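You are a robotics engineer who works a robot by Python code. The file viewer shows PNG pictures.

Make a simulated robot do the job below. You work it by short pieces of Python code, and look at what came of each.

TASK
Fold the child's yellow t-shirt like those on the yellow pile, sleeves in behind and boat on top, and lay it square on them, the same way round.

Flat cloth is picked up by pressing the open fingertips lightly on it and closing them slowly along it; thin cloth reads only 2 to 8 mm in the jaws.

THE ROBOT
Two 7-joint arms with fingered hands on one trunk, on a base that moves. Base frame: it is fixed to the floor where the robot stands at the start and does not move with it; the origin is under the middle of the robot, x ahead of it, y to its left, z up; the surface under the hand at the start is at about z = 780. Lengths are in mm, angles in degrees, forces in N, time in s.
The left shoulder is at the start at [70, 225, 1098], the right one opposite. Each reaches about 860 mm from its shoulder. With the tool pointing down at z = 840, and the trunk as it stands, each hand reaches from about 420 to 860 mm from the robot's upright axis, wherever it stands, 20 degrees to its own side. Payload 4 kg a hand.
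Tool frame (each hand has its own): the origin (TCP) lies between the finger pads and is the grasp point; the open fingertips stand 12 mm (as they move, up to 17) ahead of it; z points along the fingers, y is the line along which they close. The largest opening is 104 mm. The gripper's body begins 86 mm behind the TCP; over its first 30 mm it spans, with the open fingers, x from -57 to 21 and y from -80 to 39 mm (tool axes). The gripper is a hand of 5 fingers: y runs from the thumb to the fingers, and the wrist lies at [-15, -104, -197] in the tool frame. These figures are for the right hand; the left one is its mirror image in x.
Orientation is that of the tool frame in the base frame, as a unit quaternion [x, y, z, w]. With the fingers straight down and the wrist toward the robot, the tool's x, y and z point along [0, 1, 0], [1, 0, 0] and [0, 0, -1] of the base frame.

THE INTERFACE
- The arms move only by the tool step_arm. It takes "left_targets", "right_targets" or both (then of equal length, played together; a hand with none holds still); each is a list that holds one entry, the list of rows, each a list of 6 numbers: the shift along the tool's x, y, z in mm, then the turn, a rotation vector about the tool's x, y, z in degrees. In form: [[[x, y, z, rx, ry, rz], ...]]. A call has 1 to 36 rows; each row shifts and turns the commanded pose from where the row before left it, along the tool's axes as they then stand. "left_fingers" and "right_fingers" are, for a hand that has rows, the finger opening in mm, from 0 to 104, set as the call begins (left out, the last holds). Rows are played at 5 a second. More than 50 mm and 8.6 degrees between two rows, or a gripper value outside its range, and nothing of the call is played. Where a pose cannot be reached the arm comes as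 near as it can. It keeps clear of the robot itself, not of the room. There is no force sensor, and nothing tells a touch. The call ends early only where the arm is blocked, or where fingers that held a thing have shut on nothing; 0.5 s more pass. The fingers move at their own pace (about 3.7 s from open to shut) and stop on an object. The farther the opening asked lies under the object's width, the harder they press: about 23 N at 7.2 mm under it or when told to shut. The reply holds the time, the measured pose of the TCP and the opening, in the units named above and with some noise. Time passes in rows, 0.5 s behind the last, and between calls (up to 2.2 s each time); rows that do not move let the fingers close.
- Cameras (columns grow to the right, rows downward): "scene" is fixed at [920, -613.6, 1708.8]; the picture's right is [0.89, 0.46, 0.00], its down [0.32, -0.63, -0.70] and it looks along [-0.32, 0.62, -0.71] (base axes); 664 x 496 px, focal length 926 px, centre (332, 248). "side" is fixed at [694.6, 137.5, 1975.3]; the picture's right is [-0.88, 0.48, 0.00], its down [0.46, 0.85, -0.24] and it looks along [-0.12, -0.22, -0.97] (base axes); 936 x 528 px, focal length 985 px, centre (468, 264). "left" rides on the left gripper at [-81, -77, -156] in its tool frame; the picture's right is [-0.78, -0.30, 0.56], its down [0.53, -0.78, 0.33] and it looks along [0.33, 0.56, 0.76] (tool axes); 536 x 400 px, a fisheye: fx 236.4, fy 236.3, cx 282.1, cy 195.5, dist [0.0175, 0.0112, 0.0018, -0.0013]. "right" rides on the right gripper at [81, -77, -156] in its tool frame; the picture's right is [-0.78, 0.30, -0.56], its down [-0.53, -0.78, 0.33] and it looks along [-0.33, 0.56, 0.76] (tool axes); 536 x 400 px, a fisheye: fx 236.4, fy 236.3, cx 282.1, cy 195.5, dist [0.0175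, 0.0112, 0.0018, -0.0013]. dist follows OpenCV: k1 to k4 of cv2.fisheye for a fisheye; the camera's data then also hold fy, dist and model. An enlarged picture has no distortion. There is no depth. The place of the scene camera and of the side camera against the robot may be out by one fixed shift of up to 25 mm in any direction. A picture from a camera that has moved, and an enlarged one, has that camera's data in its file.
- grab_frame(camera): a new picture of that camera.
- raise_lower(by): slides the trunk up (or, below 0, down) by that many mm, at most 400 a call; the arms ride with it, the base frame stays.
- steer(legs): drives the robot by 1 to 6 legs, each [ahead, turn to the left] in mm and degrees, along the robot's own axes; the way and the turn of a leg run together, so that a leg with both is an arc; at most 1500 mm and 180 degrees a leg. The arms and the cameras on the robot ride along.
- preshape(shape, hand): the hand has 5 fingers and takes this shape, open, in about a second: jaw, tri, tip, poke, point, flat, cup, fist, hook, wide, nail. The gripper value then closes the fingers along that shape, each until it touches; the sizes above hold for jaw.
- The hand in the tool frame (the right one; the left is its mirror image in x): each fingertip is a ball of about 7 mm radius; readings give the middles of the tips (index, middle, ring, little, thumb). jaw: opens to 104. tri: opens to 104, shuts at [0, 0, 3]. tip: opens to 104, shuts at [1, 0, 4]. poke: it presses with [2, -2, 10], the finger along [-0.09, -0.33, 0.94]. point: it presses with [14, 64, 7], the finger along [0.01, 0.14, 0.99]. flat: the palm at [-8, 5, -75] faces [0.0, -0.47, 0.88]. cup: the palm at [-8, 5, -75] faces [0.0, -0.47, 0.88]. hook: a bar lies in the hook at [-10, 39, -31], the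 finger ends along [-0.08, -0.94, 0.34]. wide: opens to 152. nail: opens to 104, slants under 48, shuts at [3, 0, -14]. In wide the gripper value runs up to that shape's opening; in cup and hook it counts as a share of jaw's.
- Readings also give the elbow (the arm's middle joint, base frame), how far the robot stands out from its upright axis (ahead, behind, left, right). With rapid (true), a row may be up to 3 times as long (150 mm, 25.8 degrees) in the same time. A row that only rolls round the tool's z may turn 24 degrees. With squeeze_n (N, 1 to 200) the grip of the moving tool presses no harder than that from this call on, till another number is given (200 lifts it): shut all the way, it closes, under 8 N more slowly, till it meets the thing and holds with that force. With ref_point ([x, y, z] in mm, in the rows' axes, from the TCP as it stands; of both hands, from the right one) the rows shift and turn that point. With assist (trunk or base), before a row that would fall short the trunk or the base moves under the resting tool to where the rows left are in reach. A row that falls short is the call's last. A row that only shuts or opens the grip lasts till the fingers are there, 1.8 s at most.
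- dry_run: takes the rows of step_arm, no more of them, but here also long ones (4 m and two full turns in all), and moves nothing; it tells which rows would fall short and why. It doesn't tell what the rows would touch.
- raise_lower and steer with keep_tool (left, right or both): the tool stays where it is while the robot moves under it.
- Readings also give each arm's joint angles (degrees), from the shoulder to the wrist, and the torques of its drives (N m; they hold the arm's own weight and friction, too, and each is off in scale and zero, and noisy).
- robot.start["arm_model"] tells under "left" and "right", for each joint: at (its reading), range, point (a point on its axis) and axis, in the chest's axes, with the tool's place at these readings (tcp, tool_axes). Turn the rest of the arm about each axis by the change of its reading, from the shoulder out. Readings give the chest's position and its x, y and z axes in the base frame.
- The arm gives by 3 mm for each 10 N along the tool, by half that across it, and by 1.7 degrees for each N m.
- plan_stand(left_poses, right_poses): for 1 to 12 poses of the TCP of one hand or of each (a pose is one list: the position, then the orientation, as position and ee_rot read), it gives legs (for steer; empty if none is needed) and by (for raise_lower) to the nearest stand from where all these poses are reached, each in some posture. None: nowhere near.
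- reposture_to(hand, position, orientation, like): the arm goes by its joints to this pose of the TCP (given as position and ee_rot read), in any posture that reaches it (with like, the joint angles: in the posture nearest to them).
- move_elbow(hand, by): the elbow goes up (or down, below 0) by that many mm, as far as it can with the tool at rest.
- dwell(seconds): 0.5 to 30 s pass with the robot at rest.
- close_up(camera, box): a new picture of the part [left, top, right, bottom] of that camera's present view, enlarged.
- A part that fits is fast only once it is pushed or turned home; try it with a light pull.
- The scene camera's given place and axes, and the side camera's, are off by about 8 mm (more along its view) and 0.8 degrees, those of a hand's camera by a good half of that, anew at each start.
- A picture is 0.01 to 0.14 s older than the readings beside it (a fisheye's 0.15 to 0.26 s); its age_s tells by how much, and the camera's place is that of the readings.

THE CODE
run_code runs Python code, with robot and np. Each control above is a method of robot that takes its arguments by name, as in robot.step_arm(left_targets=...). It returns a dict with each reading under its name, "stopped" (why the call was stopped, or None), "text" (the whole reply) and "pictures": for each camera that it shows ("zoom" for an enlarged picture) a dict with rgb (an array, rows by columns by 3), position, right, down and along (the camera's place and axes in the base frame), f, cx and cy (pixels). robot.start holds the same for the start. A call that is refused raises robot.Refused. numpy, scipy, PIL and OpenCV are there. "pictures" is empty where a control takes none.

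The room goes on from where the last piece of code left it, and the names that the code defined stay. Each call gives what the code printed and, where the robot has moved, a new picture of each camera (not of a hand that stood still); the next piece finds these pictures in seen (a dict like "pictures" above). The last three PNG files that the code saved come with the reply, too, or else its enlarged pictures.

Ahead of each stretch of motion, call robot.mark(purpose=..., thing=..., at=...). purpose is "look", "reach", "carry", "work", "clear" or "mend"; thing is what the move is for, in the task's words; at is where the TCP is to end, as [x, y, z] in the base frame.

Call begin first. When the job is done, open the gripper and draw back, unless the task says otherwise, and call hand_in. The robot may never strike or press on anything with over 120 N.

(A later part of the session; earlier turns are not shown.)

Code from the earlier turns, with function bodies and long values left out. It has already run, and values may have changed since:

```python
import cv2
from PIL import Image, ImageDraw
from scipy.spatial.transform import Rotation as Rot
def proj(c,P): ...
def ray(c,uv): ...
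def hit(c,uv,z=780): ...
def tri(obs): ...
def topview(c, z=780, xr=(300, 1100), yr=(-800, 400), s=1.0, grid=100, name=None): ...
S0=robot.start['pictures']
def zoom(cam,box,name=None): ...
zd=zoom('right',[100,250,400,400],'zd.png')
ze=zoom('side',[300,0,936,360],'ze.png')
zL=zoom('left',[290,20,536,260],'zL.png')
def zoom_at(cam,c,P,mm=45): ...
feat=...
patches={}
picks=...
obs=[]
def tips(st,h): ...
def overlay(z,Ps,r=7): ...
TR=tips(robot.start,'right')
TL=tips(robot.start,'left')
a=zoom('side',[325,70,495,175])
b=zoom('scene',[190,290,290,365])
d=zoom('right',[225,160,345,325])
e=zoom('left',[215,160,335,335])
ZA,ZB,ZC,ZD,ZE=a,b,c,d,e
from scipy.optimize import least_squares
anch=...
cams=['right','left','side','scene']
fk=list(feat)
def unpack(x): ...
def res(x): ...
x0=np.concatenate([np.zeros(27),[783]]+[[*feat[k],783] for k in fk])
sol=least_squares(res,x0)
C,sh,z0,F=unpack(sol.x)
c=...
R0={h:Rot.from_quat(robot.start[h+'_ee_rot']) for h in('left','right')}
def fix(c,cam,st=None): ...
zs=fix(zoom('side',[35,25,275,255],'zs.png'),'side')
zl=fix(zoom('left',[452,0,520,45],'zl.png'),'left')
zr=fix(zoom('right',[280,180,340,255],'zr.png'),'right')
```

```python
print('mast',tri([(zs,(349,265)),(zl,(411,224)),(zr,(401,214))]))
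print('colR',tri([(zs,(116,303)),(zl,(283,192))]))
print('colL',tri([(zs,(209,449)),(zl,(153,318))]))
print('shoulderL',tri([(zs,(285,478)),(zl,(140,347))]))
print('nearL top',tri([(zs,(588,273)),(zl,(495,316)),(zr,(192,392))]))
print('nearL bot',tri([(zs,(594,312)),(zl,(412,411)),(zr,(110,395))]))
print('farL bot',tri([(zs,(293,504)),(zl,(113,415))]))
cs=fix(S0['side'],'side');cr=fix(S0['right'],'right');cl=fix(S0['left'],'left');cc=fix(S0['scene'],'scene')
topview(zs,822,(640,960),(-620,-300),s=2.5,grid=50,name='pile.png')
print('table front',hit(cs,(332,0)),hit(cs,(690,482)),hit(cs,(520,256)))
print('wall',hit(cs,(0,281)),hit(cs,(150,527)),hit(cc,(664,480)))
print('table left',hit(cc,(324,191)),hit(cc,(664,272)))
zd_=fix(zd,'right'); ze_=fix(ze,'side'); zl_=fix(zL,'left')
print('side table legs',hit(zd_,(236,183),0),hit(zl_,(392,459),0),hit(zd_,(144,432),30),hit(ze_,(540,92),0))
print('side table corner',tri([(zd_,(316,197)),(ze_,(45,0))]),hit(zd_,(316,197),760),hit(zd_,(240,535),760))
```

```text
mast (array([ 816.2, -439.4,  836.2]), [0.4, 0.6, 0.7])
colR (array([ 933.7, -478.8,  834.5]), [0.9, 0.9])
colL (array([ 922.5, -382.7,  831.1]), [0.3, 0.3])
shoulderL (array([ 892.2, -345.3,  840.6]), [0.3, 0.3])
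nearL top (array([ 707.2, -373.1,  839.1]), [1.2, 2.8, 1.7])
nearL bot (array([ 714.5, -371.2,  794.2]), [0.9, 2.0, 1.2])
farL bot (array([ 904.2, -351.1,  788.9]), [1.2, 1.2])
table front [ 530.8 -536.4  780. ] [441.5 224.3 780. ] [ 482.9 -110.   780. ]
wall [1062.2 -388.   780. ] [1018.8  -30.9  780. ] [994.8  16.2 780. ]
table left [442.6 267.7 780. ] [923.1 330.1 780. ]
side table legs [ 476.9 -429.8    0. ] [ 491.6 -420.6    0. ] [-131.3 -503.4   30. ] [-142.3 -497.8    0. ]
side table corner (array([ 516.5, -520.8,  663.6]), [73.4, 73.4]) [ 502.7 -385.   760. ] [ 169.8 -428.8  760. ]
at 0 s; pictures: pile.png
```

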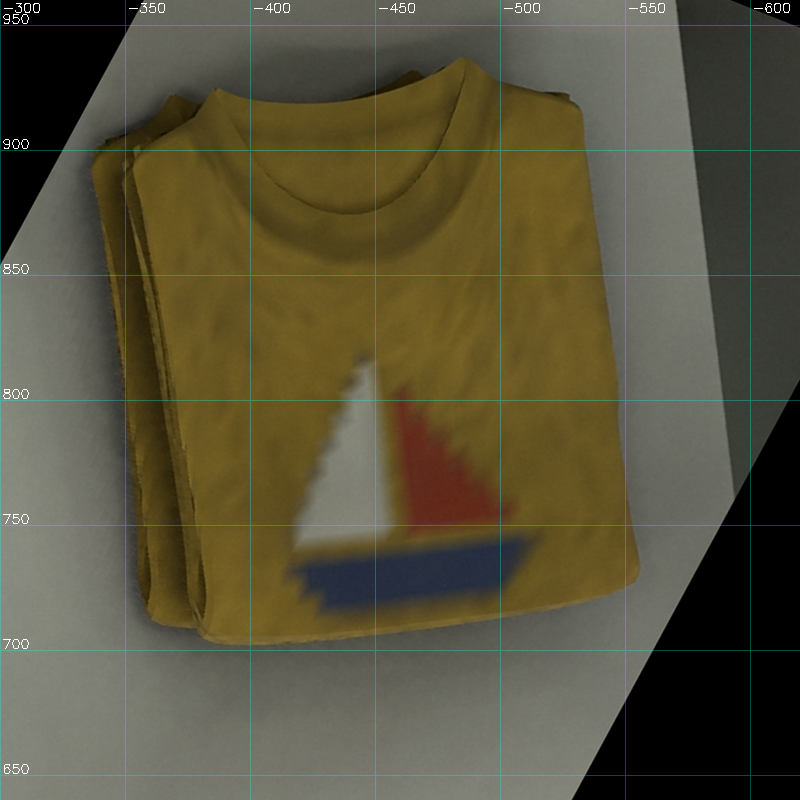

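```python
AM=robot.start['arm_model']
def fkc(h,q,full=False):
    m=AM[h]; R=np.eye(3); t=np.zeros(3); pts=[];axs=[]
    for i in range(7):
        a=np.array(m['axis'][i]);a/=np.linalg.norm(a); p=np.array(m['point'][i])
        pts.append(R@p+t); axs.append(R@a)
        Ri=Rot.from_rotvec(a*np.radians(q[i]-m['at'][i])).as_matrix()
        t=R@(p-Ri@p)+t; R=R@Ri
    P=R@np.array(m['tcp'])+t; Rt=R@np.array(m['tool_axes']).T
    return (P,Rt,np.array(pts),np.array(axs)) if full else (P,Rt)
def ik(h,P,R,q0,it=60):
    rg=np.array(AM[h]['range']); q=np.array(q0,float); mid=rg.mean(1); half=(rg[:,1]-rg[:,0])/2
    for i in range(it):
        p,r,pts,axs=fkc(h,q,True)
        e=np.r_[(P-p)/300,Rot.from_matrix(R@r.T).as_rotvec()]
        J=np.vstack([np.cross(axs,p-pts).T/300,axs.T])
        Ji=J.T@np.linalg.inv(J@J.T+2e-3*np.eye(6))
        g=-((q-mid)/half)**7*0.3
        dq=Ji@e+((np.eye(7)-np.linalg.pinv(J)@J)@g if i<it-8 else 0)
        dq*=min(1,0.25/max(abs(dq).max(),1e-9))
        q=np.clip(q+np.degrees(dq),rg[:,0]+1,rg[:,1]-1)
    p,r,pts,axs=fkc(h,q,True)
    return q,np.linalg.norm(P-p)+300*np.linalg.norm(Rot.from_matrix(R@r.T).as_rotvec()),np.minimum(q-rg[:,0],rg[:,1]-q).min(),pts
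RD=np.array([[0,1,0],[1,0,0],[0,0,-1.]]).T
def Rz(a): return Rot.from_euler('z',a,degrees=True).as_matrix()
def Rax(ax,a): return Rot.from_rotvec(np.radians(a)*np.asarray(ax,float)).as_matrix()
O=(F['hemL']+F['hemR'])/2; O[2]=0; TH=8.9
def W(u,v,z,O_=None,th=None):
    O_=O if O_ is None else O_; th=TH if th is None else th
    return O_+Rz(th)@np.array([u,v,z],float)
def UV(P,O_=None,th=None):
    O_=O if O_ is None else O_; th=TH if th is None else th
    return Rz(th).T@(np.asarray(P)-O_)
def ori(yaw,leanL=0,leanB=0,th=None):
    # leanL: wrist leans to +v ; leanB: wrist leans toward robot (-u)
    th=TH if th is None else th
    return Rz(th)@Rax([0,1,0],-leanB)@Rax([1,0,0],-leanL)@Rz(yaw)@RD
PO=np.array([712,-459,0.]);PT=7.5
seqL=[(W(412,88,797),ori(-90)),(W(412,-95,975),ori(-90)),(W(412,125,800),ori(-90,35)),(W(412,-50,797),ori(-90)),(W(412,135,975),ori(-90)),(W(412,-90,800),ori(-90,-30)),
 (W(228,78,800),ori(0,14)),(W(228,0,1080),ori(0,14,15)),(W(225,78,1075,PO,PT),ori(0,14,25,PT)),(W(10,78,850,PO,PT),ori(0,14,40,PT))]
seqR=[(W(18,88,797),ori(90)),(W(18,-95,975),ori(90)),(W(18,125,800),ori(90,30)),(W(18,-50,797),ori(90)),(W(18,135,975),ori(90)),(W(18,-90,800),ori(90,-35)),
 (W(228,-78,800),ori(0,-14)),(W(228,-156,1080),ori(0,-14,15)),(W(225,-78,1075,PO,PT),ori(0,-14,25,PT)),(W(10,-78,850,PO,PT),ori(0,-14,40,PT))]
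def test(stand,zc,verbose=False,seqs=None):
    out={}
    for h,seq in (seqs or {'left':seqL,'right':seqR}).items():
        q=AM[h]['at']; o=[]
        for P,R in seq:
            B=Rz(stand[2]); q,e,mg,pts=ik(h,B.T@(P-[stand[0],stand[1],zc]),B.T@R,q)
            o.append(round(mg) if e<2 else -round(e))
            if verbose: print(h,P,q.round(),round(e,1),'elbow',B@pts[3]+[stand[0],stand[1],zc])
        out[h]=o
    return out
for stand in [(150,-60,-22),(200,-80,-25),(230,-110,-30),(200,-100,-40)]:
    for zc in(1098,1200): print(stand,zc,test(stand,zc))
def pose7(P,R): return [*map(float,P),*map(float,Rot.from_matrix(R).as_quat())]
r=robot.plan_stand(left_poses=[pose7(*s) for s in seqL],right_poses=[pose7(*s) for s in seqR]);print(r['text'])
r=robot.plan_stand(left_poses=[pose7(*s) for s in seqL[:7]],right_poses=[pose7(*s) for s in seqR[:7]]);print(r['text'])
```

```text
(150, -60, -22) 1098 {'left': [36, -4, -10, 19, 23, -50, 19, 18, 14, 16], 'right': [-238, -263, -268, -318, -174, -493, 22, 37, -328, -357]}
(150, -60, -22) 1200 {'left': [5, 9, -49, -24, 29, -68, -1630, -1444, -1610, -1798], 'right': [-294, -310, -308, -378, -196, -624, 18, 38, -323, -538]}
(200, -80, -25) 1098 {'left': [44, 34, 26, 40, 25, 34, 8, 7, 32, 14], 'right': [-183, -218, -283, -270, -130, -462, 21, 36, -262, -308]}
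(200, -80, -25) 1200 {'left': [49, 41, -7, -1993, -1976, -1967, -1642, -1382, -1509, -1657], 'right': [-229, -267, -312, -324, -147, -579, 18, 37, -293, -457]}
(230, -110, -30) 1098 {'left': [42, 35, 24, 42, 25, 32, 1, -34, 28, -63], 'right': [-164, -198, -366, -244, -199, -449, 13, 29, -254, -269]}
(230, -110, -30) 1200 {'left': [46, 42, 21, 46, 34, 36, 13, -153, -210, -594], 'right': [-205, -243, -388, -295, -188, -565, 11, 29, -309, -422]}
(200, -100, -40) 1098 {'left': [27, 37, 25, 45, 31, 33, 3, -35, -25, -401], 'right': [-308, -277, -494, -329, -366, -506, -43, 14, -343, -1032]}
(200, -100, -40) 1200 {'left': [28, 42, -4, 45, 27, 36, 15, -149, 24, 25], 'right': [-361, -319, -518, -392, -361, -656, -89, 15, -336, -541]}
legs: None
by: None
legs: None
by: None
at 0 s; pictures: scene, side
```

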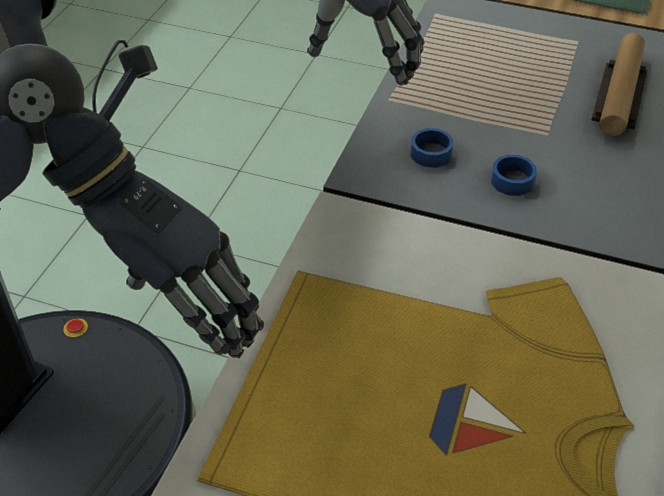

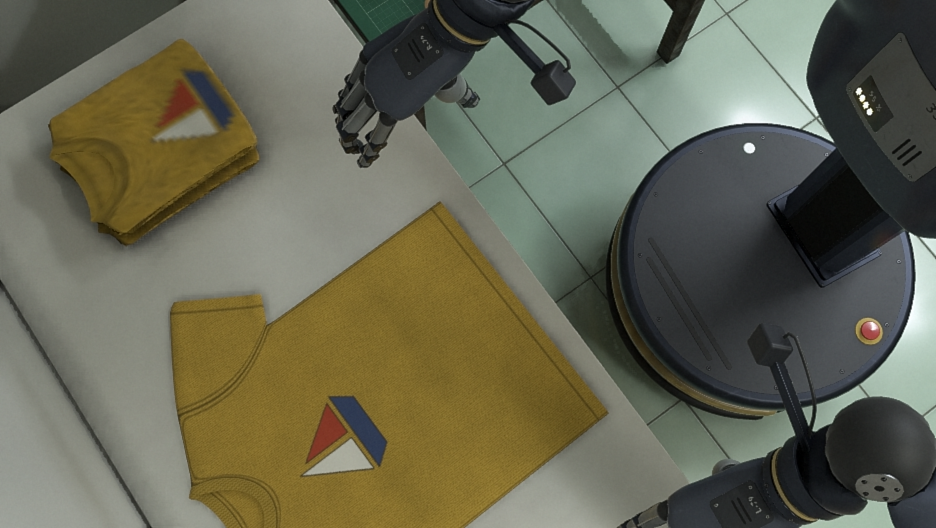

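```python
import time
t0=time.time()
for i in range(10):
    a=robot.plan_stand(left_poses=[pose7(*seqL[i])]); b=robot.plan_stand(right_poses=[pose7(*seqR[i])]); c=robot.plan_stand(left_poses=[pose7(*seqL[i])],right_poses=[pose7(*seqR[i])])
    print(i,a['legs'],a['by'],'|',b['legs'],b['by'],'|',c['legs'],c['by'])
print(time.time()-t0)
def ikm(h,P,R,stand,zc,n=8,seed=0):
    rg=np.array(AM[h]['range']); rs=np.random.RandomState(seed); B=Rz(stand[2]); out=[]
    for k in range(n):
        q0=np.array(AM[h]['at']); q0[4:]=rs.uniform(rg[4:,0],rg[4:,1])*0.8; q0[:4]+=rs.randn(4)*15
        q,e,mg,pts=ik(h,B.T@(P-[stand[0],stand[1],zc]),B.T@R,q0,50)
        if e<2: out.append((round(mg),q.round().tolist()))
    return sorted(out,reverse=True)
for i in (0,1,2,5): print(i,ikm('right',*seqR[i],(200,-80,-25),1098))
print(time.time()-t0)
```

```text
0 [[0.0, -11.3], [382.4, 0.0], [0.0, 11.3]] 0.0 | [] 0.0 | [[0.0, -14.0], [309.2, 0.0], [0.0, -1.0]] 0.0
1 [[0.0, -11.3], [382.4, 0.0], [0.0, 11.3]] 0.0 | [] 0.0 | [[0.0, -26.6], [335.4, 0.0], [0.0, 11.6]] 0.0
2 [[0.0, -11.3], [382.4, 0.0], [0.0, 11.3]] 0.0 | [[75.0, 0.0]] 0.0 | [[0.0, -14.0], [309.2, 0.0], [0.0, 14.0]] -200.0
3 [[0.0, -11.3], [382.4, 0.0], [0.0, 11.3]] 0.0 | [] 0.0 | [[0.0, -14.0], [309.2, 0.0], [0.0, -1.0]] 0.0
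4 [[0.0, -11.3], [382.4, 0.0], [0.0, 11.3]] 0.0 | [] 0.0 | [[0.0, -14.0], [309.2, 0.0], [0.0, -1.0]] 0.0
5 [[0.0, -11.3], [382.4, 0.0], [0.0, -3.7]] 0.0 | [[75.0, 0.0]] 0.0 | [[0.0, -11.3], [382.4, 0.0], [0.0, -3.7]] 0.0
6 [[75.0, 0.0]] 0.0 | [[75.0, 0.0]] -100.0 | [[75.0, 0.0]] -100.0
7 [[75.0, 0.0]] 0.0 | [[75.0, 0.0]] 0.0 | [[75.0, 0.0]] 0.0
8 [[0.0, -45.0], [318.2, 0.0], [0.0, 30.0]] 0.0 | [[0.0, -14.0], [309.2, 0.0], [0.0, 14.0]] 0.0 | [[0.0, -11.3], [382.4, 0.0], [0.0, -3.7]] 0.0
9 [[0.0, -45.0], [212.1, 0.0], [0.0, 45.0]] -100.0 | [[0.0, -63.4], [167.7, 0.0], [0.0, 63.4]] 0.0 | [[0.0, -45.0], [212.1, 0.0], [0.0, 45.0]] -100.0
5.334917783737183
0 [(13, [66.0, -10.0, -89.0, 95.0, 80.0, -62.0, -23.0]), (12, [62.0, -11.0, -87.0, 95.0, 77.0, -66.0, -24.0])]
1 [(38, [87.0, 15.0, -74.0, 106.0, 112.0, -74.0, -33.0]), (37, [119.0, 14.0, -108.0, 106.0, -33.0, 48.0, 123.0]), (37, [84.0, 14.0, -70.0, 106.0, 109.0, -78.0, -32.0]), (7, [148.0, -6.0, -140.0, 106.0, -151.0, -47.0, -107.0]), (7, [148.0, -6.0, -140.0, 106.0, -151.0, -47.0, -107.0]), (7, [148.0, -6.0, -140.0, 106.0, -151.0, -47.0, -107.0])]
2 []
5 [(48, [69.0, 25.0, -97.0, 94.0, -33.0, 49.0, 87.0]), (48, [68.0, 25.0, -96.0, 94.0, -34.0, 49.0, 88.0]), (43, [42.0, 20.0, -61.0, 94.0, 113.0, -70.0, -73.0]), (40, [37.0, 18.0, -54.0, 94.0, 107.0, -75.0, -71.0]), (9, [98.0, 10.0, -138.0, 95.0, -152.0, -47.0, -138.0]), (9, [98.0, 10.0, -138.0, 95.0, -152.0, -47.0, -138.0]), (9, [98.0, 10.0, -138.0, 95.0, -152.0, -47.0, -138.0])]
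5.738013505935669
at 0 s; pictures: scene, side
```

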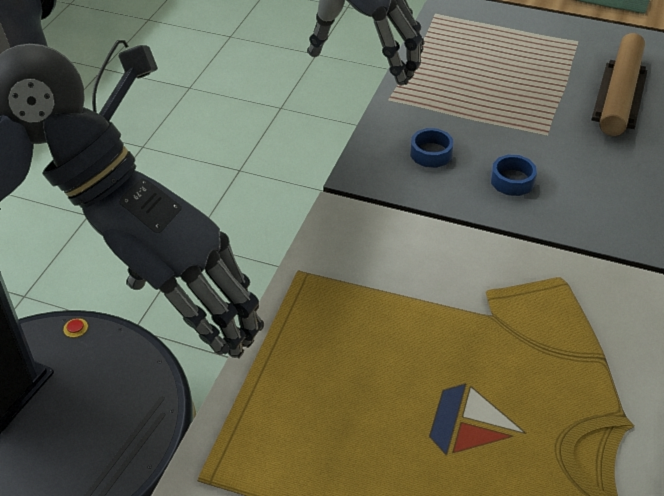

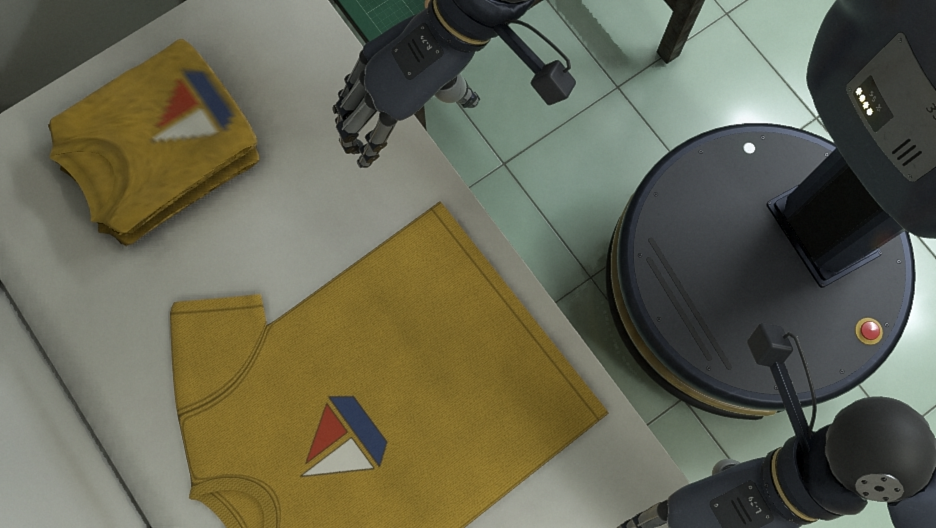

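```python
def rodr(a,t):
    K=np.array([[0,-a[2],a[1]],[a[2],0,-a[0]],[-a[1],a[0],0]]); return np.eye(3)+np.sin(t)*K+(1-np.cos(t))*K@K
_A={h:np.array(AM[h]['axis'])/np.linalg.norm(AM[h]['axis'],axis=1)[:,None] for h in AM}; _P={h:np.array(AM[h]['point']) for h in AM}
def fkc(h,q,full=False):
    m=AM[h]; R=np.eye(3); t=np.zeros(3); pts=np.zeros((7,3));axs=np.zeros((7,3))
    for i in range(7):
        a=_A[h][i]; p=_P[h][i]; pts[i]=R@p+t; axs[i]=R@a
        Ri=rodr(a,np.radians(q[i]-m['at'][i])); t=R@(p-Ri@p)+t; R=R@Ri
    P=R@np.array(m['tcp'])+t; Rt=R@np.array(m['tool_axes']).T
    return (P,Rt,pts,axs) if full else (P,Rt)
QN={'left':[80,35,-65,100,70,-85,30],'right':[80,35,-65,100,70,-85,30]}
def test2(stand,zc,seqs,verbose=False):
    out={}
    B=Rz(stand[2]);T=np.array([stand[0],stand[1],zc])
    for h,seq in seqs.items():
        o=[]
        for P,R in seq:
            q,e,mg,pts=ik(h,B.T@(P-T),B.T@R,QN[h],30)
            o.append(int(round(mg)) if e<3 else -int(round(e)))
            if verbose: print(h,P,q.round(),round(e,1),'elbow',B@pts[3]+T)
        out[h]=o
    return out
def foldseq(h,u):
    y=-90 if h=='left' else 90
    lL,lR=(35,-25) if h=='left' else (25,-35)
    return [(W(u,88,797),ori(y)),(W(u,-95,975),ori(y)),(W(u,115,800),ori(y,lL)),(W(u,-55,797),ori(y)),(W(u,130,975),ori(y)),(W(u,-85,800),ori(y,lR))]
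t0=time.time();resu=[]
for far in('left','right'):
    near='right' if far=='left' else 'left'
    seqs={far:foldseq(far,412),near:foldseq(near,18)}
    for x in(200,260):
        for y in(-110,-50,10):
            for hd in((-20,-10,0) if far=='left' else (10,20,30)):
                o=test2((x,y,hd),1098,seqs); resu.append((min(min(v) for v in o.values()),far,x,y,hd,o))
resu.sort(key=lambda r:-r[0])
for r in resu[:12]: print(r)
print(time.time()-t0)
print('chest front',hit(cs,(806,75),1100),hit(cs,(806,75),1000),'column',hit(cs,(767,203),270),hit(cs,(820,287),270),hit(cs,(610,270),200))
```

```text
(12, 'left', 260, 10, -20, {'left': [52, 38, 39, 52, 33, 36], 'right': [24, 20, 12, 20, 23, 35]})
(10, 'left', 260, -50, -10, {'left': [45, 36, 40, 48, 29, 29], 'right': [23, 12, 10, 14, 22, 25]})
(9, 'right', 260, -110, 30, {'right': [49, 29, 31, 45, 36, 40], 'left': [17, 21, 28, 26, 15, 9]})
(6, 'right', 260, -50, 20, {'right': [43, 26, 24, 41, 34, 31], 'left': [10, 20, 17, 25, 6, 8]})
(5, 'left', 260, -110, 0, {'left': [39, 32, 28, 37, 25, 5], 'right': [25, 7, 9, 10, 21, 17]})
(2, 'left', 200, -50, -20, {'left': [43, 34, 35, 47, 26, 17], 'right': [23, 33, 2, 34, 14, 45]})
(2, 'left', 260, -50, -20, {'left': [50, 36, 36, 51, 30, 36], 'right': [24, 20, 2, 22, 14, 33]})
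(-5, 'left', 260, 10, -10, {'left': [47, 34, 46, 41, 32, -5], 'right': [16, 12, 21, 12, 18, 28]})
(-6, 'left', 260, -110, -10, {'left': [42, 34, 32, 47, 26, 35], 'right': [22, 14, -6, 18, 12, 24]})
(-8, 'right', 260, 10, 10, {'right': [33, 22, 14, 36, 28, 5], 'left': [6, 18, 9, 26, -8, 6]})
(-20, 'left', 200, 10, -20, {'left': [46, 35, 42, 43, 29, -20], 'right': [33, 32, 13, 33, 23, 38]})
(-21, 'left', 200, -110, -10, {'left': [37, 24, -8, 29, 22, -21], 'right': [23, 26, 2, 29, 14, 36]})
3.2801506519317627
chest front [ 212.8  -69.7 1100. ] [ 157.7  -93.3 1000. ] column [-44.8 -88.9 270. ] [-42.7  86.5 270. ] [ 249.5 -126.9  200. ]
at 0 s; pictures: none, as the robot has not moved
```

```python
def foldseq(h):
    y=-90 if h=='left' else 90; u=405 if h=='left' else 18; b=8 if h=='left' else -6
    lL,lR=(35,-25) if h=='left' else (25,-35)
    s=1 if h=='left' else -1
    return [(W(u,84,797),ori(y,0,b)),(W(u,-95,955),ori(y,0,b)),(W(u,100,797),ori(y,lL,b)),(W(u,-55,797),ori(y,0,b)),(W(u,115,945),ori(y,0,b)),(W(u,-60,800),ori(y,lR,b)),
      (W(228,20+s*78,800),ori(0,s*14)),(W(228,-60+s*78,1060),ori(0,s*14,15)),(W(205,s*78,1050,PO,PT),ori(0,s*14,25,PT)),(W(15,s*78,850,PO,PT),ori(0,s*14,40,PT))]
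seqs={h:foldseq(h) for h in('left','right')}
resu=[]
for x in(200,230,260):
    for y in(-80,-45,-10):
        for hd in(-28,-21,-14):
            for zc in(1040,1098,1160):
                o=test2((x,y,hd),zc,seqs); resu.append((min(min(v) for v in o.values()),min(min(v[:7]) for v in o.values()),x,y,hd,zc,o))
resu.sort(key=lambda r:-r[0])
for r in resu[:6]: print(r)
resu.sort(key=lambda r:-r[1])
for r in resu[:10]: print(r)
r=robot.plan_stand(left_poses=[pose7(*s) for s in seqs['left'][:6]],right_poses=[pose7(*s) for s in seqs['right'][:6]]);print(r['text'])
r=robot.plan_stand(left_poses=[pose7(*s) for s in seqs['left'][6:]],right_poses=[pose7(*s) for s in seqs['right'][6:]]);print(r['text'])
r=robot.plan_stand(right_poses=[pose7(*s) for s in seqs['right'][:7]]);print(r['text'])
r=robot.plan_stand(left_poses=[pose7(*s) for s in seqs['left'][:7]]);print(r['text'])
```

```text
(5, 5, 200, -80, -14, 1098, {'left': [49, 40, 37, 53, 35, 40, 14, 11, 13, 9], 'right': [23, 32, 5, 35, 16, 41, 32, 41, 35, 50]})
(5, 5, 200, -80, -14, 1160, {'left': [54, 45, 27, 48, 40, 36, 20, 7, 14, 8], 'right': [24, 31, 5, 40, 17, 49, 32, 38, 38, 53]})
(5, 5, 230, -80, -14, 1098, {'left': [52, 41, 41, 54, 36, 40, 8, 6, 15, 8], 'right': [24, 26, 5, 29, 16, 35, 35, 34, 50, 50]})
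(4, 4, 200, -80, -14, 1040, {'left': [44, 35, 37, 48, 29, 35, 11, 16, 11, 9], 'right': [22, 32, 4, 33, 16, 35, 33, 40, 27, 50]})
(4, 4, 230, -80, -14, 1040, {'left': [47, 36, 41, 49, 31, 35, 5, 12, 14, 8], 'right': [23, 28, 4, 26, 16, 29, 35, 39, 45, 45]})
(3, 11, 200, -45, -14, 1098, {'left': [51, 41, 41, 51, 36, 36, 14, 13, 3, 3], 'right': [29, 31, 11, 33, 22, 41, 37, 40, 20, 47]})
(-131, 16, 230, -10, -14, 1160, {'left': [60, 46, 45, 49, 45, 34, 16, 8, -59, -131], 'right': [35, 23, 18, 31, 29, 44, 44, 29, 32, 44]})
(-204, 15, 200, -10, -14, 1098, {'left': [52, 40, 45, 46, 38, 26, 15, 16, -204, -97], 'right': [35, 30, 17, 32, 28, 42, 42, 39, -17, 45]})
(-5, 12, 230, -45, -14, 1160, {'left': [59, 47, 43, 53, 44, 40, 15, 4, 8, -5], 'right': [31, 24, 12, 32, 23, 43, 39, 30, 44, 47]})
(-231, 12, 200, -10, -14, 1040, {'left': [47, 38, 46, 47, 33, 30, 12, 21, -231, -81], 'right': [34, 28, 17, 30, 26, 36, 43, 41, -27, 45]})
(3, 11, 200, -45, -14, 1098, {'left': [51, 41, 41, 51, 36, 36, 14, 13, 3, 3], 'right': [29, 31, 11, 33, 22, 41, 37, 40, 20, 47]})
(1, 11, 200, -45, -14, 1160, {'left': [56, 46, 35, 46, 42, 28, 20, 10, 5, 1], 'right': [29, 30, 11, 38, 23, 48, 37, 37, 25, 48]})
(-9, 11, 230, -10, -21, 1160, {'left': [64, 48, 41, 61, 48, 45, 11, 2, 12, 1], 'right': [29, 29, 11, 37, 22, 43, 35, 36, -9, 47]})
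(-28, 11, 200, -45, -14, 1040, {'left': [46, 37, 42, 49, 31, 36, 11, 19, -28, 3], 'right': [28, 30, 11, 31, 21, 35, 38, 41, -5, 47]})
(-136, 11, 260, -10, -14, 1160, {'left': [63, 49, 43, 53, 47, 39, 11, 3, 1, -136], 'right': [30, 17, 18, 25, 24, 38, 40, 23, 47, 43]})
(-18, 10, 260, -45, -14, 1160, {'left': [62, 48, 42, 58, 46, 45, 10, -16, 10, -18], 'right': [32, 17, 12, 26, 23, 37, 42, 23, 56, 51]})
legs: [[0.0, -14.0], [309.2, 0.0], [0.0, -1.0]]
by: 0.0
legs: [[0.0, -45.0], [318.2, 0.0], [0.0, 45.0]]
by: 0.0
legs: [[75.0, 0.0]]
by: 0.0
legs: [[0.0, -11.3], [382.4, 0.0], [0.0, 11.3]]
by: 100.0
at 0 s; pictures: scene, side
```

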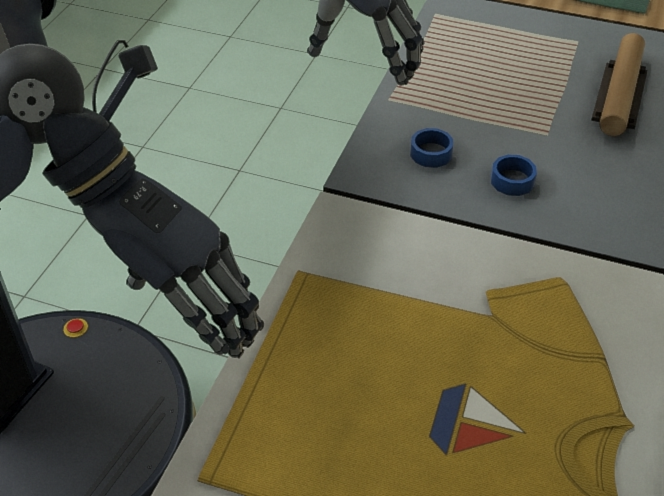

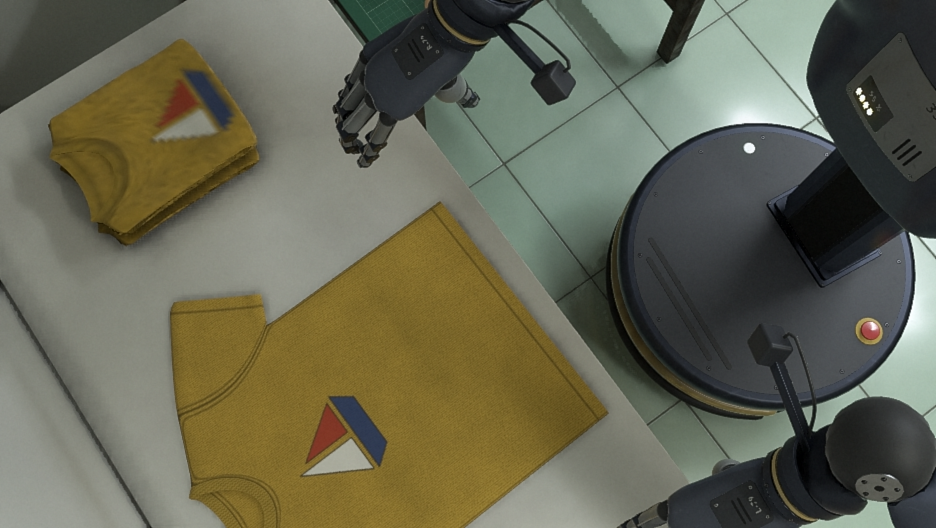

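```python
def getpose(st,h): return np.array(st[h+'_position'],float),Rot.from_quat(st[h+'_ee_rot']).as_matrix()
def torows(p0,poses):
    P0,R0_=p0; rows=[]
    for P,R in poses:
        rows.append([*map(float,R0_.T@(P-P0)),*map(float,Rot.from_matrix(R0_.T@R).as_rotvec(degrees=True))]); P0,R0_=P,R
    return rows
def rel(stand,pose):
    B=Rz(stand[2]); return B.T@(pose[0]-[stand[0],stand[1],0]),B.T@pose[1]
stand=(235,-33,-16)
for h in('left','right'):
    ps=[rel(stand,s) for s in seqs[h][:7]]
    r=robot.dry_run(**{h+'_targets':[torows(getpose(robot.start,h),ps)]}); print(h,r['text'][:1500])
for i in range(7):
    r=robot.plan_stand(right_poses=[pose7(*rel(stand,seqs['right'][i]))]); l=robot.plan_stand(left_poses=[pose7(*rel(stand,seqs['left'][i]))]); print(i,r['legs'],r['by'],l['legs'],l['by'])
test2(stand,1098,seqs,True)
```

```text
left every row is in reach
left fingertips at the last pose, as now bent (base frame): [[492.0, 258.0, 799.0], [486.0, 273.0, 794.0], [479.0, 290.0, 794.0], [469.0, 306.0, 808.0], [383.0, 214.0, 798.0]]
right right hand would fall short: row 1, 2, 3, 4, 5, 6, 7 (row 1: joint 7 at its end (1 is at the shoulder); short by 89.0 mm and 19.0 degrees; another posture of the arm reaches the last pose; with assist the robot looks for a place from which the rows are in reach)
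right fingertips at the last pose, as now bent (base frame): [[552.0, 129.0, 799.0], [559.0, 114.0, 793.0], [567.0, 99.0, 793.0], [573.0, 80.0, 808.0], [448.0, 74.0, 798.0]]
0 [] 0.0 [] 0.0
1 [] 0.0 [[75.0, 0.0]] 0.0
2 [] 0.0 [[75.0, 0.0]] 0.0
3 [] 0.0 [[75.0, 0.0]] 0.0
4 [] 0.0 [] 0.0
5 [] 0.0 [[75.0, 0.0]] 0.0
6 [] 0.0 [] 0.0
left [898.   90.8 797. ] [ 58.  54. -60.  80.  95. -60. -53.] 0.0 elbow [609.4 362.1 998.5]
left [925.7 -86.  955. ] [ 81.  30. -63.  67.  87. -73. -35.] 0.0 elbow [ 687.   225.9 1063.1]
left [895.5 106.6 797. ] [ 32.  48. -23.  67. 122. -67. -91.] 0.0 elbow [559.7 356.5 913.7]
left [919.5 -46.5 797. ] [ 65.  35. -64.  70.  85. -59. -43.] 0.0 elbow [660.  262.5 988.2]
left [893.2 121.4 945. ] [ 73.  59. -56.  83. 100. -76. -48.] 0.0 elbow [ 611.2  379.2 1053.8]
left [920.2 -51.4 800. ] [ 77.  22. -77.  57.  75. -75. -32.] 0.0 elbow [ 687.3  181.1 1030.3]
left [720.9  77.3 800. ] [ 46.  69. -69. 137.  27. -77. 101.] 0.0 elbow [ 545.8  426.1 1010.8]
left [ 733.3   -1.8 1060. ] [116.  51. -90. 137.  62. -97. 110.] 0.0 elbow [ 623.7  343.2 1197.2]
left [ 905.1 -354.9 1050. ] [ 95. -15. -80.  46.  27. -78.  88.] 0.0 elbow [ 635.8  -22.1 1127.6]
left [ 716.7 -379.7  850. ] [ 54. -22. -85.  67. -27. -99. 100.] 0.0 elbow [558.6 -37.4 922.3]
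right [515.6  30.9 797. ] [ 61.   7. -84. 110.  79. -67. -15.] 0.0 elbow [ 513.  -368.5  940.6]
right [ 543.3 -145.9  955. ] [ 77.  33. -65. 119. 112. -81. -27.] 0.0 elbow [ 464.7 -504.3 1041.1]
right [513.1  46.8 797. ] [ 75. -12. -94.  99.  82. -80.  -4.] 0.0 elbow [ 559.7 -269.2 1013.8]
right [ 537.1 -106.4  797. ] [ 60.  29. -77. 117.  90. -71. -33.] 0.0 elbow [ 448.7 -478.7  951.2]
right [510.8  61.6 945. ] [ 82.  -1. -76. 110.  95. -70.  -4.] 0.0 elbow [ 561.  -335.  1054.6]
right [ 537.9 -111.3  800. ] [ 33.  36. -55. 108. 114. -66. -67.] 0.0 elbow [ 344.7 -487.5  873.6]
right [745.1 -76.9 800. ] [ 62.  17. -77. 100.  40. -67.  62.] 0.0 elbow [ 494.3 -420.   950.8]
right [ 757.4 -155.9 1060. ] [ 86.  29. -64. 111.  60. -73.  58.] 0.0 elbow [ 485.4 -489.8 1085.9]
right [ 925.4 -509.6 1050. ] [ 84.  29. -44.  37.  90. -59. -27.] 0.0 elbow [ 482.9 -492.3 1081.9]
right [ 737.1 -534.4  850. ] [ 19.  55. -16.  85. 119. -33. -54.] 0.0 elbow [ 244.8 -547.1  920.1]
at 0 s; pictures: scene, side
```

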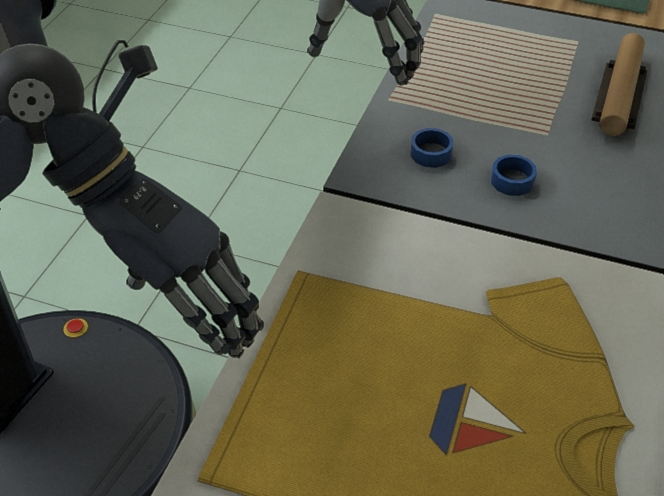

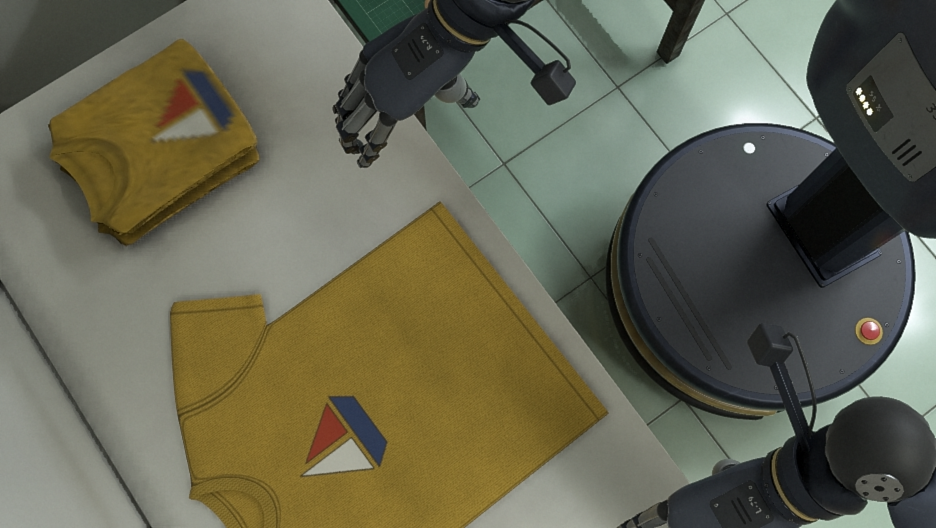

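```python
def show(st,hs=('left','right')):
    print('t',st['t'],'stopped',st['stopped'],'base',st['robot x, y, heading'],'chest',st['chest position'])
    for h in hs:
        print(h,st[h+'_position'],'uv',UV(st[h+'_position']),'w',st[h+'_width'],'q',st[h+'_joint angles'],'elbow',st[h+'_elbow'])
robot.mark(purpose='reach',thing="child's yellow t-shirt",at=[792,35,1056])
st=robot.steer(legs=[[238,-16]]); print(st['text'])
```

```text
t: 2.1
left_position: [793.0, 36.0, 1055.5]
left_ee_rot: [0.798, 0.603, -0.001, -0.001]
left_width: 103.7
left_shape: jaw
left_fingertips: [[-4.8, 58.0, 3.0], [11.4, 59.6, 3.7], [27.9, 60.1, 0.4], [42.7, 56.6, -19.7], [0.4, -59.5, 2.6]]
left_joint angles: [90.9, 52.8, -60.8, 115.3, 70.6, -98.0, 55.6]
left_joint torques: [17.71, -0.09, 5.95, -1.01, -0.84, 0.38, -0.03]
left_elbow: [638.0, 349.0, 1110.0]
right_position: [718.0, -384.7, 1079.2]
right_ee_rot: [0.798, 0.603, 0.0, 0.0]
right_width: 103.7
right_shape: jaw
right_fingertips: [[6.0, 57.7, 2.9], [-10.1, 59.0, 3.3], [-27.7, 58.2, 0.0], [-42.8, 57.6, -19.2], [0.2, -58.8, 2.4]]
right_joint angles: [89.3, 43.8, -55.5, 104.1, -114.4, 101.7, -130.5]
right_joint torques: [13.83, 0.66, 7.92, -0.65, -0.49, -0.29, 0.22]
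right_elbow: [421.0, -545.0, 1106.0]
trunk travel left (down, up): [-593.0, 347.0]
robot x, y, heading: [232.5, -33.9, -15.9]
stands out: [640.0, 270.0, 550.0, 520.0]
chest position: [235.7, -33.2, 1097.4]
chest axes: [[0.9618, -0.2738, -0.0012], [0.2738, 0.9618, 0.0004], [0.001, -0.0007, 1.0]]
at 2 s; pictures: scene, right, left, side
```

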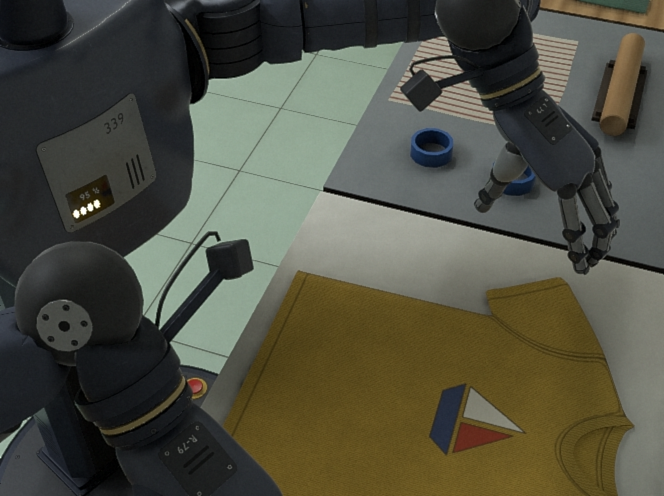

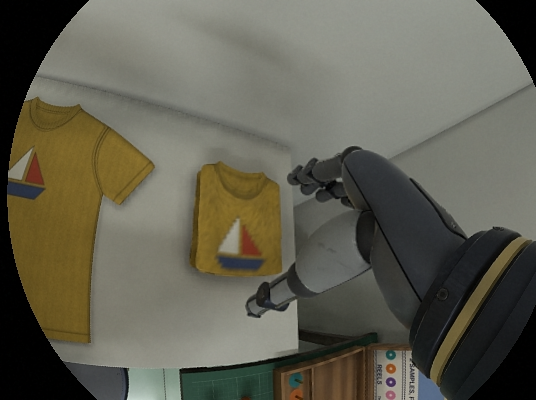

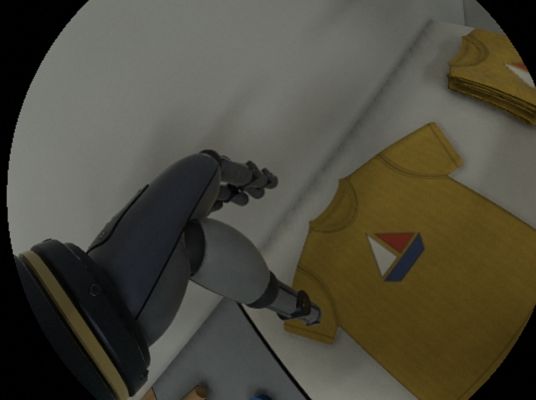

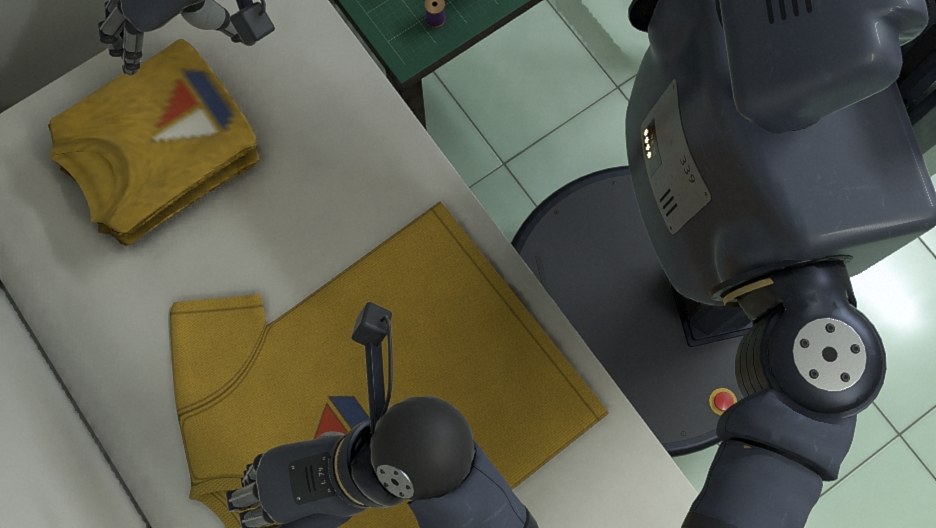

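```python
st1=st
c1={k:fix(seen[k],k,st) for k in seen}
print('display',tri([(c1['side'],(650,142)),(c1['scene'],(87,208))]),'plate',tri([(c1['side'],(687,170)),(c1['scene'],(113,125))]))
def uvview(c,z,ur,vr,s=2,grid=50,O_=None,th=None,name=None):
    O_=O if O_ is None else O_; th=TH if th is None else th
    c=dict(c); B=Rz(th).T; c['position']=B@(c['position']-O_)
    for k in('right','down','along'): c[k]=B@c[k]
    return topview(c,z,ur,vr,s,grid,name)
uvview(c1['left'],784,(-30,520),(-300,300),s=2,name='a.png')
zp=fix(zoom('right',[180,145,300,290]),'right',st)
uvview(zp,838,(-40,260),(-150,150),s=3,O_=PO,th=PT,name='b.png')
uvview(zs,838,(-40,260),(-150,150),s=3,O_=PO,th=PT,name='c.png')
```

```text
display (array([ 350.4, -101.8, 1019.2]), [1.4, 1.4]) plate (array([ 359.,  -44., 1092.]), [0.2, 0.2])
at 2 s; pictures: a.png, b.png, c.png
```

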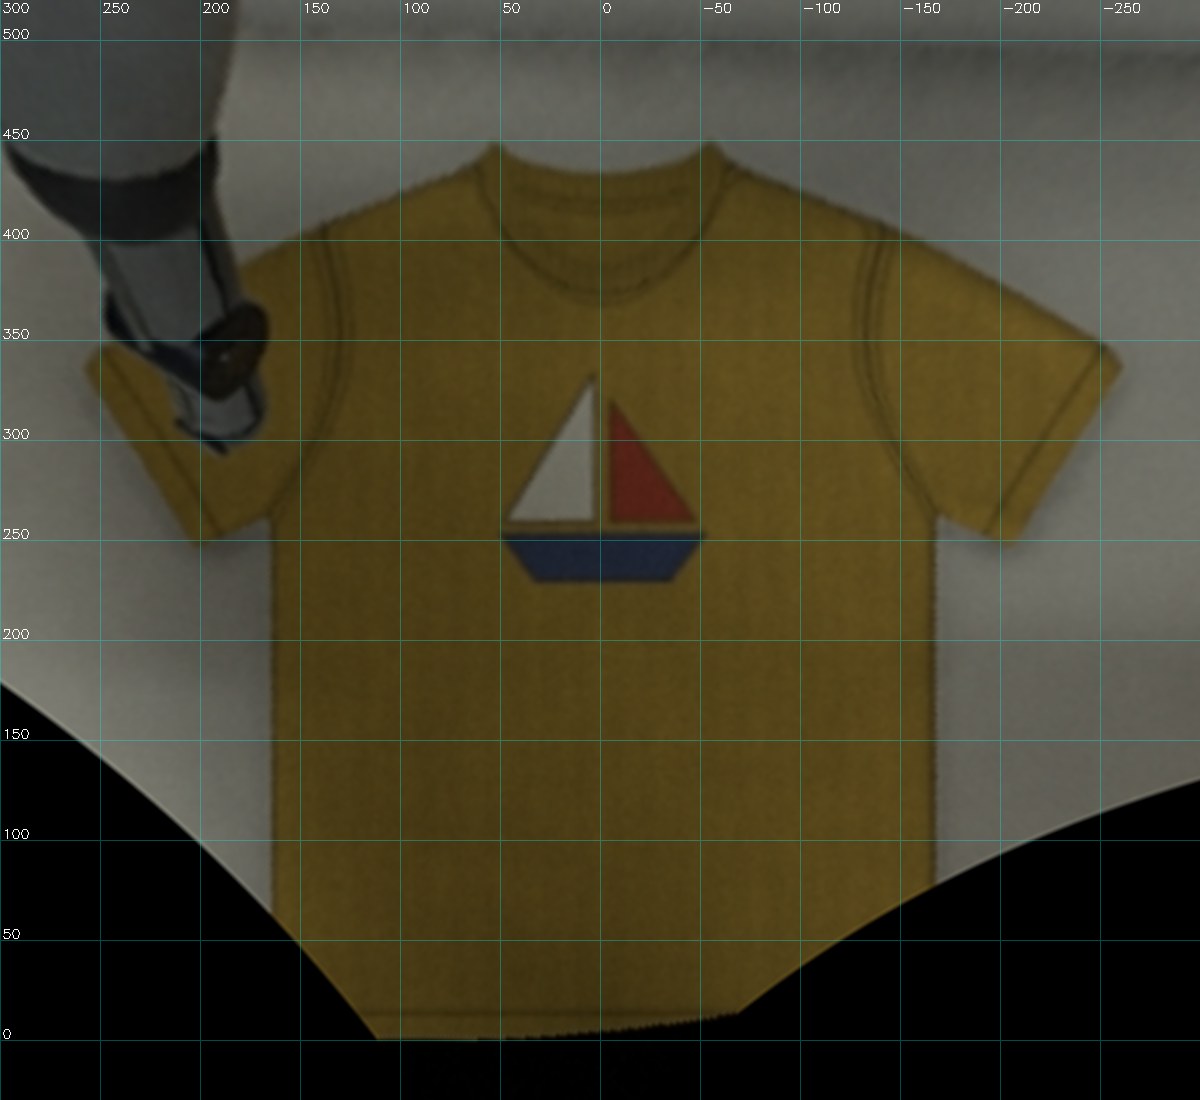

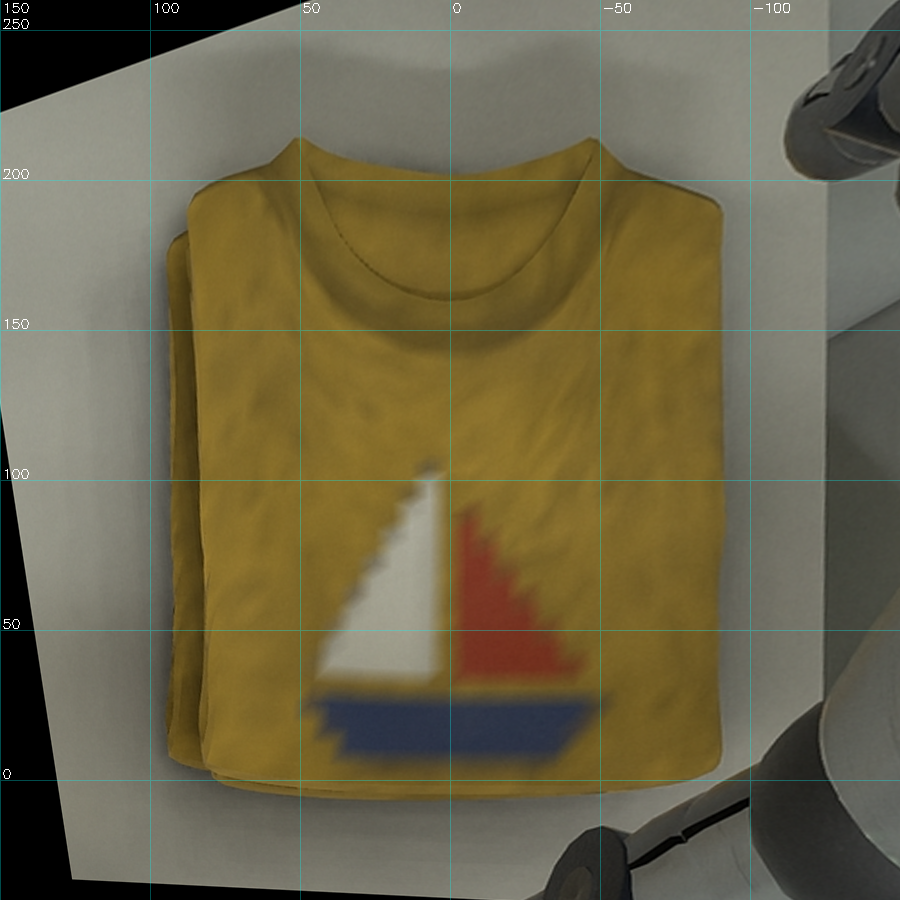

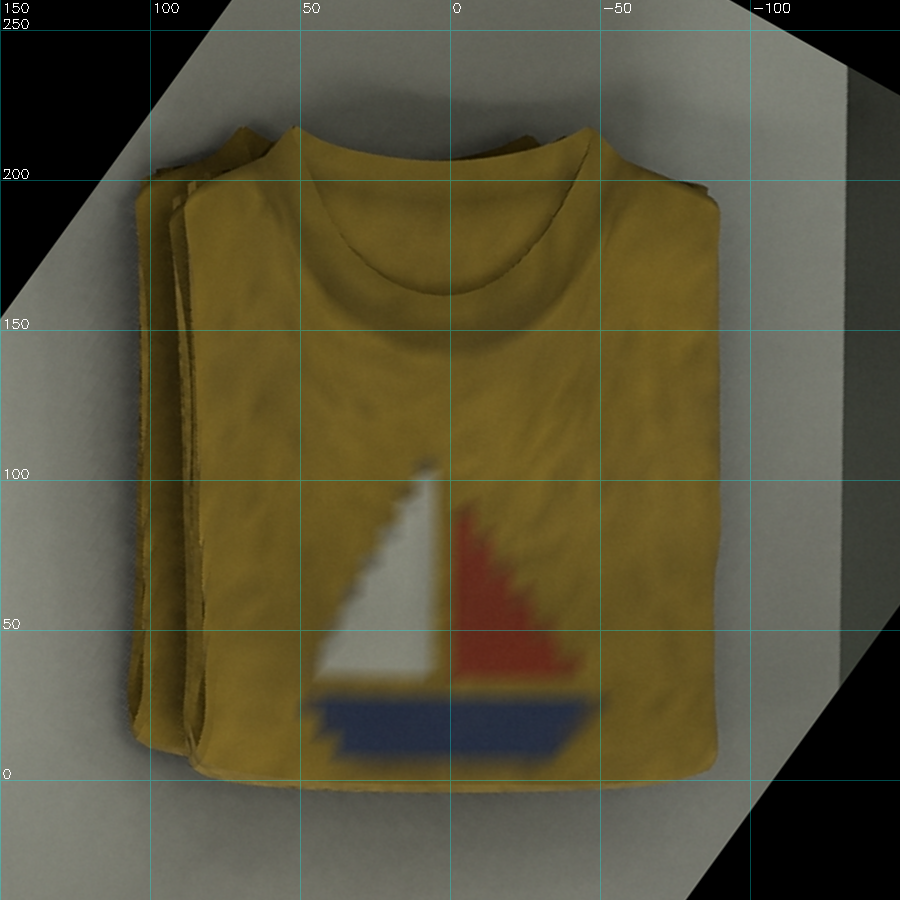

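```python
Pr=W(25,-10,960); Rr=ori(75,0,-4)
B=Rz(-15.9);T=np.array([235.7,-33.2,1097.4])
q,e,mg,pts=ik('right',B.T@(Pr-T),B.T@Rr,QN['right']);print(q,e,mg)
robot.mark(purpose='reach',thing="t-shirt's hem",at=[float(a) for a in Pr])
try:
    st=robot.reposture_to(hand='right',position=[float(a) for a in Pr],orientation=[float(a) for a in Rot.from_matrix(Rr).as_quat()],like=[float(a) for a in q]); show(st)
except robot.Refused as e: print('refused',e)
```

```text
[ 83.8  22.6 -72.  124.1  96.5 -70.1   2.6] 5.278608896974093e-13 19.879344892295634
t 7.4 stopped None base [232.4, -33.9, -15.9] chest [234.7, -32.3, 1099.9]
left [792.1, 36.6, 1055.7] uv [ 292.    46.8 1055.7] w 103.7 q [90.5, 53.0, -60.9, 115.5, 70.4, -97.7, 55.8] elbow [637.0, 350.0, 1112.0]
right [537.1, -60.9, 959.8] uv [ 25.  -10.1 959.8] w 103.7 q [83.5, 22.9, -72.2, 124.3, 96.0, -69.7, 2.5] elbow [508.0, -460.0, 1071.0]
at 7 s; pictures: scene, right, side
```

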